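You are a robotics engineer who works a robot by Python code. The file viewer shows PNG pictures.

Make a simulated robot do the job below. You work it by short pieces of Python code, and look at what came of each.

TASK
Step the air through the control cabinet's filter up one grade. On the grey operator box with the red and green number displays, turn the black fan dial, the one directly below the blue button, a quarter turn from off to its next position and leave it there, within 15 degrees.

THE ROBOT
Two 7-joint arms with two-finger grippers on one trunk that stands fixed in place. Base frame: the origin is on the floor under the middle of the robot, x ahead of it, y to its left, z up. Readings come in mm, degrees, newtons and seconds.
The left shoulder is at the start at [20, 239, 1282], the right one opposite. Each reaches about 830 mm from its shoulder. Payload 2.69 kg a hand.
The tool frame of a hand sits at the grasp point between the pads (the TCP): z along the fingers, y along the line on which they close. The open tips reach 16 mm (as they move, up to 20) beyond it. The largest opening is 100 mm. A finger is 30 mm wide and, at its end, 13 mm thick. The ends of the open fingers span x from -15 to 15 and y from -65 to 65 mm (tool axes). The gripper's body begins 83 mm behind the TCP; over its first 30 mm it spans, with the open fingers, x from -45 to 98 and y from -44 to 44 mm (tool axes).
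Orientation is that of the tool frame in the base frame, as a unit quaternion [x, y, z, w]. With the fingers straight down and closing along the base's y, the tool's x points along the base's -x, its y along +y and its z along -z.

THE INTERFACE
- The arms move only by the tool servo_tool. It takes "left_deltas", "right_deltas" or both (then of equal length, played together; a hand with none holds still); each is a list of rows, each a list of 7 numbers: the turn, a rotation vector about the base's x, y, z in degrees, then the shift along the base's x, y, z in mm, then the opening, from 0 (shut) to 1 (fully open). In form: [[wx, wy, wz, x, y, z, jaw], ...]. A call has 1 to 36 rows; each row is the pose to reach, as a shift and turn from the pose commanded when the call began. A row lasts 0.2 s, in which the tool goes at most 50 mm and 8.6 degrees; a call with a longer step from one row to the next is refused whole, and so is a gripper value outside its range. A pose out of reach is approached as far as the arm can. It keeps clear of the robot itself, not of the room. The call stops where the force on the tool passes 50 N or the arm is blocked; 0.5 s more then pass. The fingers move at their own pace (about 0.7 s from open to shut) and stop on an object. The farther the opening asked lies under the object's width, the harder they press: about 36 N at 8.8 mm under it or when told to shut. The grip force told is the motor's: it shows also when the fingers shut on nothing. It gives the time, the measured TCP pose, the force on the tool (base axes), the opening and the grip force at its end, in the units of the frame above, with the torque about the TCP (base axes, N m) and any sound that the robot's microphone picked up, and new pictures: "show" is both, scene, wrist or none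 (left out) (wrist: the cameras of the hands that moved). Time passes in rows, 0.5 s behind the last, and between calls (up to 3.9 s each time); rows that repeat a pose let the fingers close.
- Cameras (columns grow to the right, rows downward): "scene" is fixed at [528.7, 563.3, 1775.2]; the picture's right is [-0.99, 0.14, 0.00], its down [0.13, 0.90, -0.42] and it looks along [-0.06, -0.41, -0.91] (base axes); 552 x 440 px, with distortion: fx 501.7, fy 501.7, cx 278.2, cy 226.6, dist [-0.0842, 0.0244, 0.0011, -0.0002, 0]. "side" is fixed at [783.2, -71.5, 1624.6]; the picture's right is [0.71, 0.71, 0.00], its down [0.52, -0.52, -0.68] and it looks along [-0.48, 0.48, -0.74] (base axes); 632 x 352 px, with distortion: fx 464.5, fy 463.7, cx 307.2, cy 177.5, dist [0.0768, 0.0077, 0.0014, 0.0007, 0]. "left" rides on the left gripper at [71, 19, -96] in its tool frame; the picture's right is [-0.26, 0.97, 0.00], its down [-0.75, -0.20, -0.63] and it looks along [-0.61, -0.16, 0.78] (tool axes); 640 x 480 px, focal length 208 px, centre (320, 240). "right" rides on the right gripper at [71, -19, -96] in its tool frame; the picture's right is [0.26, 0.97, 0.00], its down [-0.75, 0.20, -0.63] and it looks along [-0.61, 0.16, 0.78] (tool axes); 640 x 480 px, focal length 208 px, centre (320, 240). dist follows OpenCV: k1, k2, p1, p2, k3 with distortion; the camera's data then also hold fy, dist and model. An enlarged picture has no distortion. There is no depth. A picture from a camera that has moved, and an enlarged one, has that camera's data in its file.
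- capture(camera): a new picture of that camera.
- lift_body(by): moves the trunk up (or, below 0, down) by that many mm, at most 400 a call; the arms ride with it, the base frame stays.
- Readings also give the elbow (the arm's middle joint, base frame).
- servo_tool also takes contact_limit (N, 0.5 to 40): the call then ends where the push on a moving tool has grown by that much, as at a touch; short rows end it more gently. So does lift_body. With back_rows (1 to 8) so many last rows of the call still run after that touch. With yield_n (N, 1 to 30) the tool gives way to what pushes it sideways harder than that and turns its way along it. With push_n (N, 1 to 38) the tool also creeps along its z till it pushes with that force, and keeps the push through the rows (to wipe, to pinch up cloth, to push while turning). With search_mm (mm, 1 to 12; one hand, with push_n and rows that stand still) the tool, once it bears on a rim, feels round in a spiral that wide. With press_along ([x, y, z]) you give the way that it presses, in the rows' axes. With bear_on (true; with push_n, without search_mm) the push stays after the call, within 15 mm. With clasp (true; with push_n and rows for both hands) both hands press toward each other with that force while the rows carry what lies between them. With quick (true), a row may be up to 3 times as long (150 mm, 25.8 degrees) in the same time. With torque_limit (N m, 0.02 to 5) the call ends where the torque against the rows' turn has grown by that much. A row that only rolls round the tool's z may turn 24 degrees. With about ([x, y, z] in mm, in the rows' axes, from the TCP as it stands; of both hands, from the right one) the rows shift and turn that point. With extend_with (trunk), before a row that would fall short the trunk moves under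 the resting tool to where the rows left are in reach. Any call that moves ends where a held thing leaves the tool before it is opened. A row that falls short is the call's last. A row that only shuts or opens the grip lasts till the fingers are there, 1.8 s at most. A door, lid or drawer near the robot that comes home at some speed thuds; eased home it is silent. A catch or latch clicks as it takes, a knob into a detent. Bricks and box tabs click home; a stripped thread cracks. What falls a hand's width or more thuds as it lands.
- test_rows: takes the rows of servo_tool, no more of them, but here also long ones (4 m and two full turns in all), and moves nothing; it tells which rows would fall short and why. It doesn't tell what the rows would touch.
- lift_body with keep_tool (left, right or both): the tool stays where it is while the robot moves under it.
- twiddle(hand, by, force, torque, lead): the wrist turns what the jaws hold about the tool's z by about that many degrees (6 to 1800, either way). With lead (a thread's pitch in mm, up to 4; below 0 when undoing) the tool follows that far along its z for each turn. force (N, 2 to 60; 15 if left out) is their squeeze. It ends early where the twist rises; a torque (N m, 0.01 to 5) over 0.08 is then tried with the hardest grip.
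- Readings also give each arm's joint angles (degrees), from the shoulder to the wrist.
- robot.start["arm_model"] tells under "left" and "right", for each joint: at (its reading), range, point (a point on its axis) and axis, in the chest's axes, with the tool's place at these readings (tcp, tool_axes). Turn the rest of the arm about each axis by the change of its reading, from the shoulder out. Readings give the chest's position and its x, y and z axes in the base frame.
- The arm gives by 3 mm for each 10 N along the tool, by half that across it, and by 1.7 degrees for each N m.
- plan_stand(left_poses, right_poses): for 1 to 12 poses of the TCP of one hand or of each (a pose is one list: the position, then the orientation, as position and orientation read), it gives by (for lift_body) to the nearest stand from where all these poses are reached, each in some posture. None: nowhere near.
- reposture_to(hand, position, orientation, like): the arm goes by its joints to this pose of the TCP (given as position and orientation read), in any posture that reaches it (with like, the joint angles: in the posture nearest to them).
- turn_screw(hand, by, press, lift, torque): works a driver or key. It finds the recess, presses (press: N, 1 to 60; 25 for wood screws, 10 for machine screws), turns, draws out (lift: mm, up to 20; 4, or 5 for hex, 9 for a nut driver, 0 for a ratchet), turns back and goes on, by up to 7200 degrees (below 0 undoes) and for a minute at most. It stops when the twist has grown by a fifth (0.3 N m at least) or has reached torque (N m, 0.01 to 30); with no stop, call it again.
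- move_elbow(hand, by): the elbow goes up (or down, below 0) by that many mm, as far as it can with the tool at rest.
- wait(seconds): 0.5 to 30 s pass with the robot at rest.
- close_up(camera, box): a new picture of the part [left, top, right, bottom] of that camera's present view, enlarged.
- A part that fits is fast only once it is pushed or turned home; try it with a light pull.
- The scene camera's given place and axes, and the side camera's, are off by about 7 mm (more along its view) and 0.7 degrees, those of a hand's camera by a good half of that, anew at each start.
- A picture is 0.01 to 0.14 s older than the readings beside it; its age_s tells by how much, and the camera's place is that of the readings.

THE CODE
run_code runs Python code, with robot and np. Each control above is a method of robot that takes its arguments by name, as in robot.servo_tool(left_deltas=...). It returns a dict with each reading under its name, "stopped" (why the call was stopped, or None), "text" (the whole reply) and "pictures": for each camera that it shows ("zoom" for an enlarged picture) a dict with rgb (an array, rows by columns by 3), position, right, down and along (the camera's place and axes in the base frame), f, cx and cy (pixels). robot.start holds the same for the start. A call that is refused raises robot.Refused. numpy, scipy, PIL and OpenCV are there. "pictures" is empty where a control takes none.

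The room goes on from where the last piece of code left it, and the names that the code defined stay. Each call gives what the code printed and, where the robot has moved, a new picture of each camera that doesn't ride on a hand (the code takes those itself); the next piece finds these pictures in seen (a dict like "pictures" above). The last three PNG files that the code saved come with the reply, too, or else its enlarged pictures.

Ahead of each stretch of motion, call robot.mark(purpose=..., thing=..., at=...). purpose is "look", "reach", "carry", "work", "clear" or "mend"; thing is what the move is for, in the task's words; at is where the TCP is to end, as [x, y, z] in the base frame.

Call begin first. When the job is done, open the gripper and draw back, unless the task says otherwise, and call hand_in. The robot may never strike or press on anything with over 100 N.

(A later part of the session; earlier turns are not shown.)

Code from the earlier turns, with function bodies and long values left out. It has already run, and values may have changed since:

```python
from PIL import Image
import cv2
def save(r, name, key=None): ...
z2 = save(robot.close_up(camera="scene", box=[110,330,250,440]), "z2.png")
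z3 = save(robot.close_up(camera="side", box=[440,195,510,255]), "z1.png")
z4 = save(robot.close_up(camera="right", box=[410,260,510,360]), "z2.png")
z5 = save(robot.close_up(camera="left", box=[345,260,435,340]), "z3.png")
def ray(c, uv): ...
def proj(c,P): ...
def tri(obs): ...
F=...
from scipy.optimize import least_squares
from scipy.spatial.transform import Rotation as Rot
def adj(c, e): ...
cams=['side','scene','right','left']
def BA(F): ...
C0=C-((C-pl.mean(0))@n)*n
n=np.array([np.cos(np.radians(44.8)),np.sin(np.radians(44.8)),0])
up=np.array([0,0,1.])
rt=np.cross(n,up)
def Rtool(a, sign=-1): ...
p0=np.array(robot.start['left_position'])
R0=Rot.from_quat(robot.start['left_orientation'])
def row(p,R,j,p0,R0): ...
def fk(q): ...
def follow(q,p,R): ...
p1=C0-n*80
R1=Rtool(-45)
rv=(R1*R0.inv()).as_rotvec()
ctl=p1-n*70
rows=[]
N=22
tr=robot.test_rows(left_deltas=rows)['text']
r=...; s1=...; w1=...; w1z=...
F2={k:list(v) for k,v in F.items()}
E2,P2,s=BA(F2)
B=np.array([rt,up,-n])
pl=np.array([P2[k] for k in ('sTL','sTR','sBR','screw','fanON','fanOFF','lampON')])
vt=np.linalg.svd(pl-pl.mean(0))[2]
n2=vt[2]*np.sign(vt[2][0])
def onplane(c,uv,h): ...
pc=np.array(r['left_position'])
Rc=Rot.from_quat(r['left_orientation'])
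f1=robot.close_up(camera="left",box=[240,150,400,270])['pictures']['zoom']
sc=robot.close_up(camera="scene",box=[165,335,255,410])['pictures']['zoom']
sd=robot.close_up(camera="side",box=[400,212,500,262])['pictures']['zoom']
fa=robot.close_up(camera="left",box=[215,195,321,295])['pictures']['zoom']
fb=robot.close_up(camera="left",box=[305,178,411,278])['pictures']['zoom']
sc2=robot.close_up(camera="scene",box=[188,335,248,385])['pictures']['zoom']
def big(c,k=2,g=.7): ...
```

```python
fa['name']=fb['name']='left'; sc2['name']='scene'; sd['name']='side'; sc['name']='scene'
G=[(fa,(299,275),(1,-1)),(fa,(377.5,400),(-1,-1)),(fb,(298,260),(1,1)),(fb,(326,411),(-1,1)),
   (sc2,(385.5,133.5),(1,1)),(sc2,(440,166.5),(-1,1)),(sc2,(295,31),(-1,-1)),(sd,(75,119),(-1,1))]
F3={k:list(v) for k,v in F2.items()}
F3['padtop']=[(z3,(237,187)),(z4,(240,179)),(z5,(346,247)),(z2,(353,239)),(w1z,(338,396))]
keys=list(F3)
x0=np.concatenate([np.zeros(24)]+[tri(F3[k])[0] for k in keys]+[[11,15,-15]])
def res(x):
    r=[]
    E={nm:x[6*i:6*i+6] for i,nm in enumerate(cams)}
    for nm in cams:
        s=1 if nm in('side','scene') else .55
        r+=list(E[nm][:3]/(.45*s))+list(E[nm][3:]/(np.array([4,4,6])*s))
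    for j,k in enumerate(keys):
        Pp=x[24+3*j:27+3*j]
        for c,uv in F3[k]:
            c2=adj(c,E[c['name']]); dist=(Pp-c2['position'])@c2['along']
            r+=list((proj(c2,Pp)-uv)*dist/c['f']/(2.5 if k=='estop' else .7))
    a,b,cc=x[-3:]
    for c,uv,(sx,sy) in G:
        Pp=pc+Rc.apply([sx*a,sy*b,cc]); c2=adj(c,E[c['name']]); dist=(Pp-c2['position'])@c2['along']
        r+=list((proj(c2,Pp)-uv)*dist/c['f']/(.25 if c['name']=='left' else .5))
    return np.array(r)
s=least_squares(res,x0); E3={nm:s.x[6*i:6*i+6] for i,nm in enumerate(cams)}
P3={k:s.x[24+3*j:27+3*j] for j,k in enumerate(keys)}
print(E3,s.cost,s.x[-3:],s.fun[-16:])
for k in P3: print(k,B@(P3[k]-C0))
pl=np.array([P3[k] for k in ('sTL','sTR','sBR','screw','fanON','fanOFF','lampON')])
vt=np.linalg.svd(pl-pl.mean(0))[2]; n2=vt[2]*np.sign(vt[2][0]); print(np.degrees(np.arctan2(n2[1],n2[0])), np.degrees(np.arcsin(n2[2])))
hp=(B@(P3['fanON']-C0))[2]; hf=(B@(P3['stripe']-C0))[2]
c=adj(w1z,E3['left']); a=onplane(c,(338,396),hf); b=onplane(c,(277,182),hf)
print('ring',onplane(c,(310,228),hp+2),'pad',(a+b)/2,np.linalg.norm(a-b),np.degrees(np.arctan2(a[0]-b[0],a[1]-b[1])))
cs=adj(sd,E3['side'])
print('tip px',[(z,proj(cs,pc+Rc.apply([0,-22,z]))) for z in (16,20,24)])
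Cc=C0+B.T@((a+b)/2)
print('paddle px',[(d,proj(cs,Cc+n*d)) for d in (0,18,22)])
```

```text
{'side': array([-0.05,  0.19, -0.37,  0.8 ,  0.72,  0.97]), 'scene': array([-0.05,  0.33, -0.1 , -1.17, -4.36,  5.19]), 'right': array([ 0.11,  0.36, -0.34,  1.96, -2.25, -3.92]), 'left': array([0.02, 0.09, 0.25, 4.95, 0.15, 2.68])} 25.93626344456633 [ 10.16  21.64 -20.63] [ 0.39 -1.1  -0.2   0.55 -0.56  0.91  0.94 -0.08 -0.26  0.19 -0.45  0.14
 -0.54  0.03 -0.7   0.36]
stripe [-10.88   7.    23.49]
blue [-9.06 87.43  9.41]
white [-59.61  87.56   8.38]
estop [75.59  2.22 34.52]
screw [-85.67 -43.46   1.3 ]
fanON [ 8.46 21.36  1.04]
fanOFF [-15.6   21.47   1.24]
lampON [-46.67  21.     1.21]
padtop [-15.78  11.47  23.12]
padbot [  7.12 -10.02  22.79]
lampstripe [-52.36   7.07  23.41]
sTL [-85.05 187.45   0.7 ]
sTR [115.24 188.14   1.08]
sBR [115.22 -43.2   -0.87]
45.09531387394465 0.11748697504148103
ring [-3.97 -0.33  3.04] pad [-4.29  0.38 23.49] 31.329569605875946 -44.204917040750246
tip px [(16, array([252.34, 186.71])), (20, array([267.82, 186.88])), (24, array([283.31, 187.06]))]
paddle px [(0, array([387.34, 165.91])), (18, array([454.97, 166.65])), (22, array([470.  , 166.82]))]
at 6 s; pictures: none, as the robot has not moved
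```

```python
print(w1['position'],fa['position'],Rc.inv().apply(w1['position']-pc))
rows=[]
N=11
for i in range(1,N+1):
    t=i/N; lat=min(1,2*t)
    s_=t if i<N-1 else (0.935 if i==N-1 else 1)
    d=B.T@np.array([-2.6*lat,-0.4*lat,-51.3*(min(i*0.095,0.945) if i<N else 1)])
    rows.append([0,0,0,*map(float,d),0.30-0.06*min(1,2*t)])
p2=p1+np.array(rows[-1][3:6])
robot.mark(purpose="reach",thing="black fan dial",at=[float(v) for v in p2])
r2=robot.servo_tool(left_deltas=rows,contact_limit=6,show="wrist"); print(r2['text'])
print(B@(np.array(r2['left_position'])-C0))
w2=save(robot.close_up(camera="left",box=[250,170,390,280]),"z1.png")
sd2=save(robot.close_up(camera="side",box=[415,205,505,262]),"z2.png")
sc3=save(robot.close_up(camera="scene",box=[160,360,240,425]),"z3.png")
```

```text
[558.1 308.2 906.5] [558.1 308.2 906.5] [ 71.1   17.43 -96.55]
time: 8.2
left_position: [634.7, 440.7, 968.4]
left_orientation: [-0.499, 0.502, 0.0, 0.706]
left_force: [0.1, -0.2, -0.8]
left_torque: [-0.03, 0.02, -0.01]
left_width: 24.9
left_gripper_force: 0.0
left_joint angles: [86.9, 17.4, 17.0, 67.4, 25.7, 80.0, 22.7]
left_elbow: [329.9, 326.8, 1235.8]
right_position: [361.4, 52.3, 1201.0]
right_orientation: [-0.001, 1.0, -0.002, 0.0]
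right_force: [0.2, 0.0, 0.0]
right_torque: [-0.04, -0.01, -0.03]
right_width: 100.1
right_gripper_force: 0.0
right_joint angles: [128.0, 4.3, 73.7, 98.5, 126.1, 74.7, -96.4]
right_elbow: [283.0, -233.8, 1475.8]
left joints allow a turn about the tool's z of: [210.0, -180.0]
trunk travel left (down, up): [-509.0, 181.0]
chest position: [21.6, -0.6, 1281.8]
chest axes: [[0.9998, 0.0001, -0.0174], [-0.0001, 1.0, 0.0], [0.0174, 0.0, 0.9998]]
[-3.87 -0.14 31.03]
at 8 s; pictures: scene, side, z1.png, z2.png, z3.png
```

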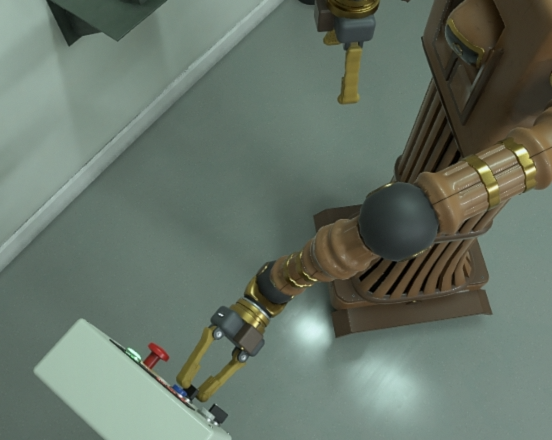

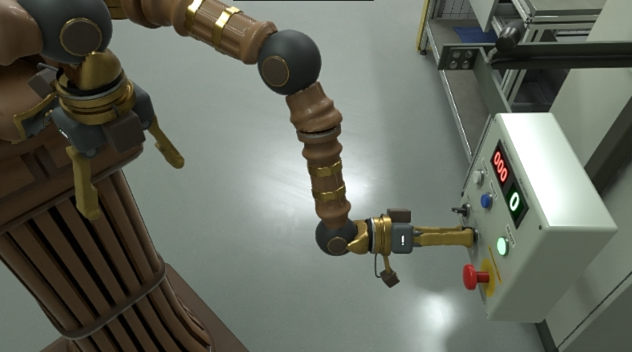

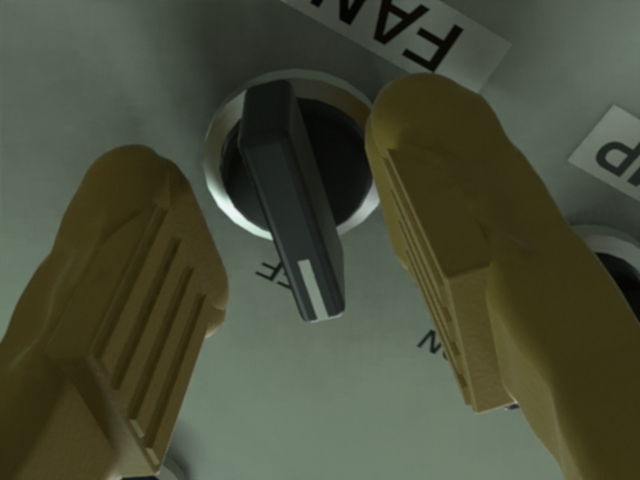

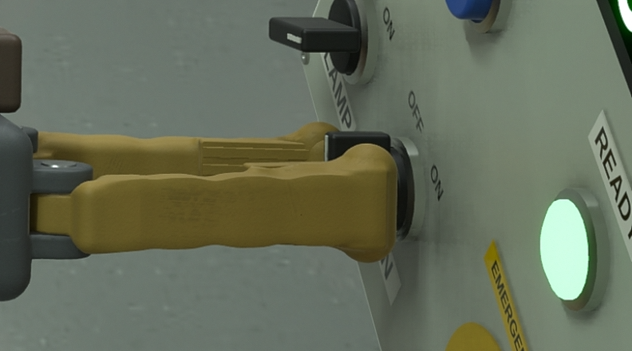

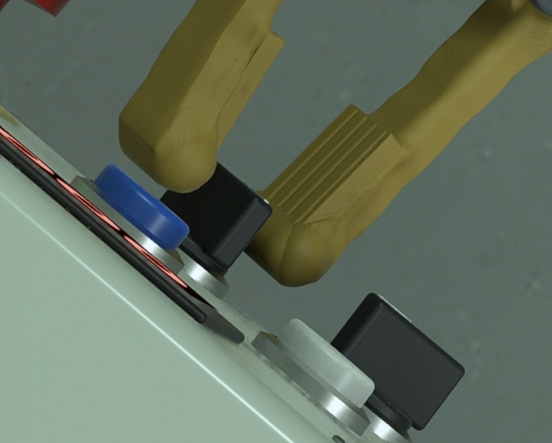

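```python
robot.mark(purpose="work",thing="black fan dial",at=[float(v) for v in p2])
r3=robot.servo_tool(left_deltas=[[0,0,0,0,0,0,0.0]])
print({k:r3[k] for k in r3 if k.startswith('left_') or k=='stopped'})
if r3['stopped'] is None and 2.5<r3['left_width']<10 and np.linalg.norm(r3['left_force'])<10:
    angs=[3,8,15,23,31,39,47,55,63,71,78,84,88,90]
    rows=[[*map(float,n*a),0,0,0,0.0] for a in angs]
    r4=robot.servo_tool(left_deltas=rows,torque_limit=0.9,show="wrist"); print(r4['text'])
    print(np.degrees((Rot.from_quat(r4['left_orientation'])*R1.inv()).as_rotvec())@n)
w3=save(robot.close_up(camera="left",box=[250,170,390,280]),"z1.png")
sd3=save(robot.close_up(camera="side",box=[400,160,560,290]),"z2.png")
```

```text
{'stopped': None, 'left_position': [635.2, 441.8, 968.3], 'left_orientation': [-0.499, 0.503, 0.0, 0.706], 'left_force': [-0.4, 0.7, -0.4], 'left_mean force': [0.15, 0.08, -0.08], 'left_torque': [0.0, 0.01, 0.01], 'left_width': 7.0, 'left_gripper_force': 36.0, 'left_joint angles': [87.0, 17.5, 16.9, 67.6, 25.6, 80.0, 22.8], 'left_elbow': [329.5, 327.9, 1238.5]}
time: 12.2
left_position: [635.4, 441.6, 968.3]
left_orientation: [0.0, 0.708, 0.499, 0.499]
left_force: [2.9, 0.8, -0.3]
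left_torque: [-0.2, 0.03, 0.07]
left_width: 7.0
left_gripper_force: 35.5
left_joint angles: [88.6, 5.5, -2.5, 67.5, 42.0, 72.8, -56.2]
left_elbow: [339.8, 270.0, 1244.6]
right_position: [362.0, 51.5, 1201.5]
right_orientation: [-0.001, 1.0, -0.002, 0.0]
right_force: [0.1, -0.3, 0.0]
right_torque: [-0.02, 0.02, 0.0]
right_width: 100.1
right_gripper_force: 0.0
right_joint angles: [128.0, 4.3, 73.7, 98.5, 126.1, 74.7, -96.4]
right_elbow: [283.0, -233.8, 1475.8]
left joints allow a turn about the tool's z of: [120.0, -270.0]
trunk travel left (down, up): [-509.0, 181.0]
chest position: [22.2, -0.5, 1281.8]
chest axes: [[0.9998, 0.0, -0.0179], [0.0, 1.0, -0.0002], [0.0179, 0.0002, 0.9998]]
heard: click
89.99948681089215
at 12 s; pictures: scene, side, z1.png, z2.png
```

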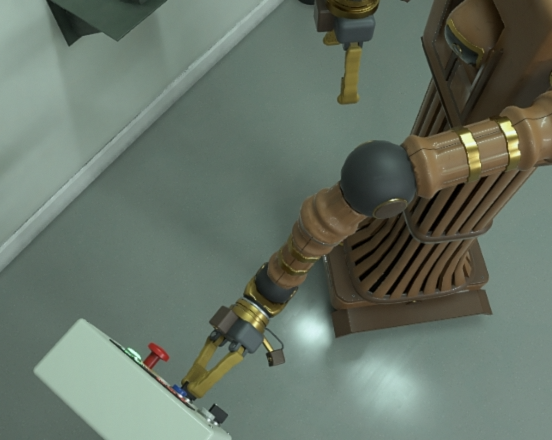

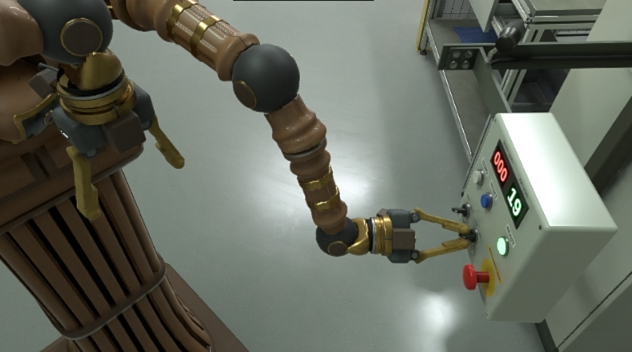

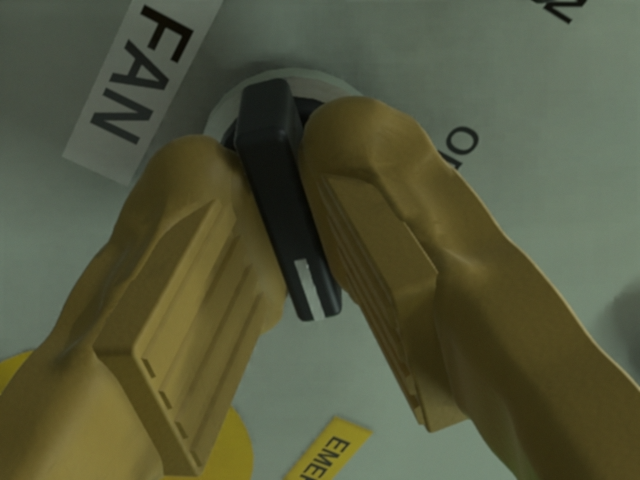

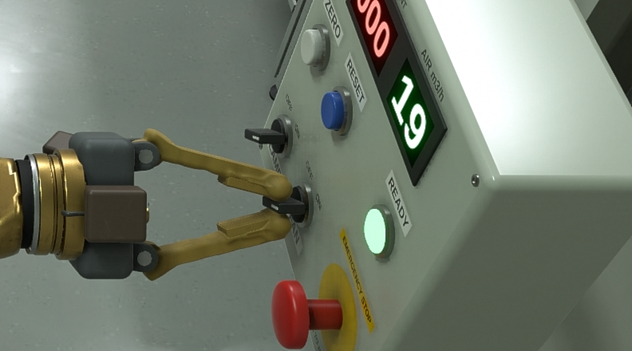

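```python
robot.mark(purpose="clear",thing="black fan dial",at=[float(v) for v in p2-n*140])
rows=[[0,0,0,0,0,0,.25]]*2
for d,j in ((5,.25),(18,.25),(38,.25),(63,.3),(88,.55),(110,.8),(127,1),(137,1),(140,1)):
    rows.append([0,0,0,*map(float,-n*d),j])
tr=robot.test_rows(left_deltas=rows)['text']; print(tr)
if 'every row' in tr:
    r5=robot.servo_tool(left_deltas=rows,show="wrist"); print(r5['text'])
    w4=r5['pictures']['left']; uv=proj(adj(w4,E3['left']),Cc)
    w4z=save(robot.close_up(camera="left",box=[int(uv[0]-53),int(uv[1]-45),int(uv[0]+53),int(uv[1]+35)]),"z1.png")
    sd4=save(robot.close_up(camera="side",box=[430,130,570,310]),"z2.png")
```

```text
every row is in reach
time: 15.2
left_position: [535.1, 343.8, 969.0]
left_orientation: [0.002, 0.708, 0.5, 0.499]
left_force: [0.2, 0.2, -0.1]
left_torque: [-0.02, 0.01, 0.0]
left_width: 100.1
left_gripper_force: 0.0
left_joint angles: [93.6, -3.6, 3.5, 93.3, 48.6, 92.8, -46.8]
left_elbow: [342.5, 217.3, 1271.9]
right_position: [361.7, 51.0, 1201.7]
right_orientation: [-0.001, 1.0, -0.002, 0.0]
right_force: [-0.4, -0.1, 0.8]
right_torque: [0.01, -0.03, 0.0]
right_width: 100.1
right_gripper_force: 0.1
right_joint angles: [128.0, 4.2, 73.7, 98.4, 126.1, 74.7, -96.4]
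right_elbow: [283.0, -233.8, 1475.8]
left joints allow a turn about the tool's z of: [70.0, -300.0]
trunk travel left (down, up): [-509.0, 181.0]
chest position: [21.5, -0.6, 1281.8]
chest axes: [[0.9999, 0.0, -0.0173], [0.0, 1.0, 0.0], [0.0173, 0.0, 0.9999]]
at 15 s; pictures: scene, side, z1.png, z2.png
```

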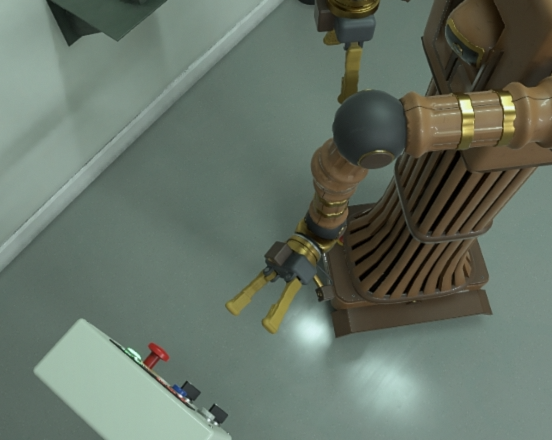

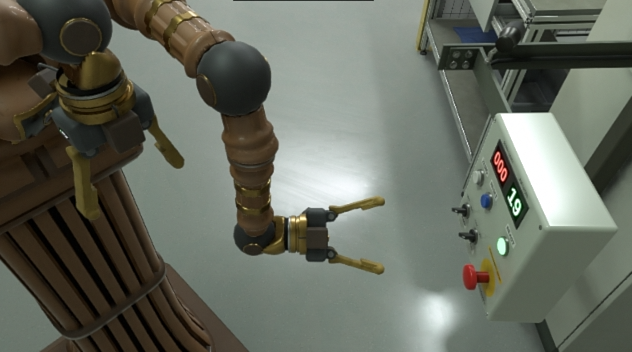

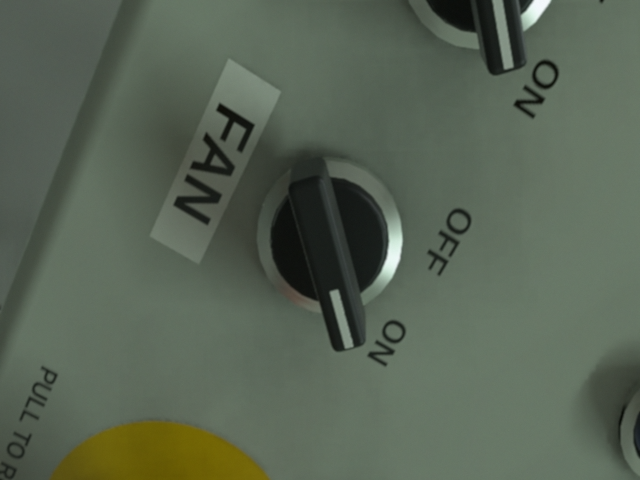

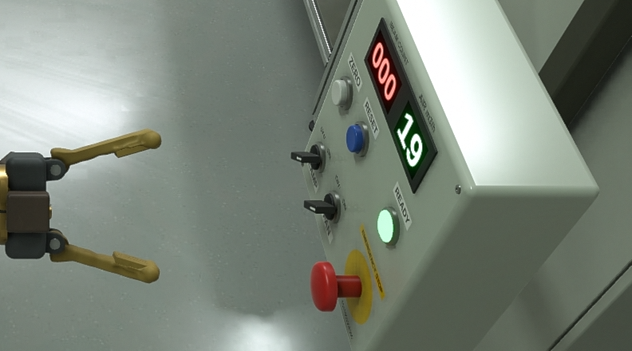

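```python
c=adj(w4z,E3['left']); a=onplane(c,(349,349),hf); b=onplane(c,(307,180),hf)
ang=np.degrees(np.arctan2(a[0]-b[0],a[1]-b[1])); print(ang, ang+44.2, (a+b)/2)
```

```text
46.41913508299538 90.61913508299538 [-4.84  0.78 23.49]
at 15 s; pictures: none, as the robot has not moved
```

Request:
hand_in()

```text
Handed in.
```

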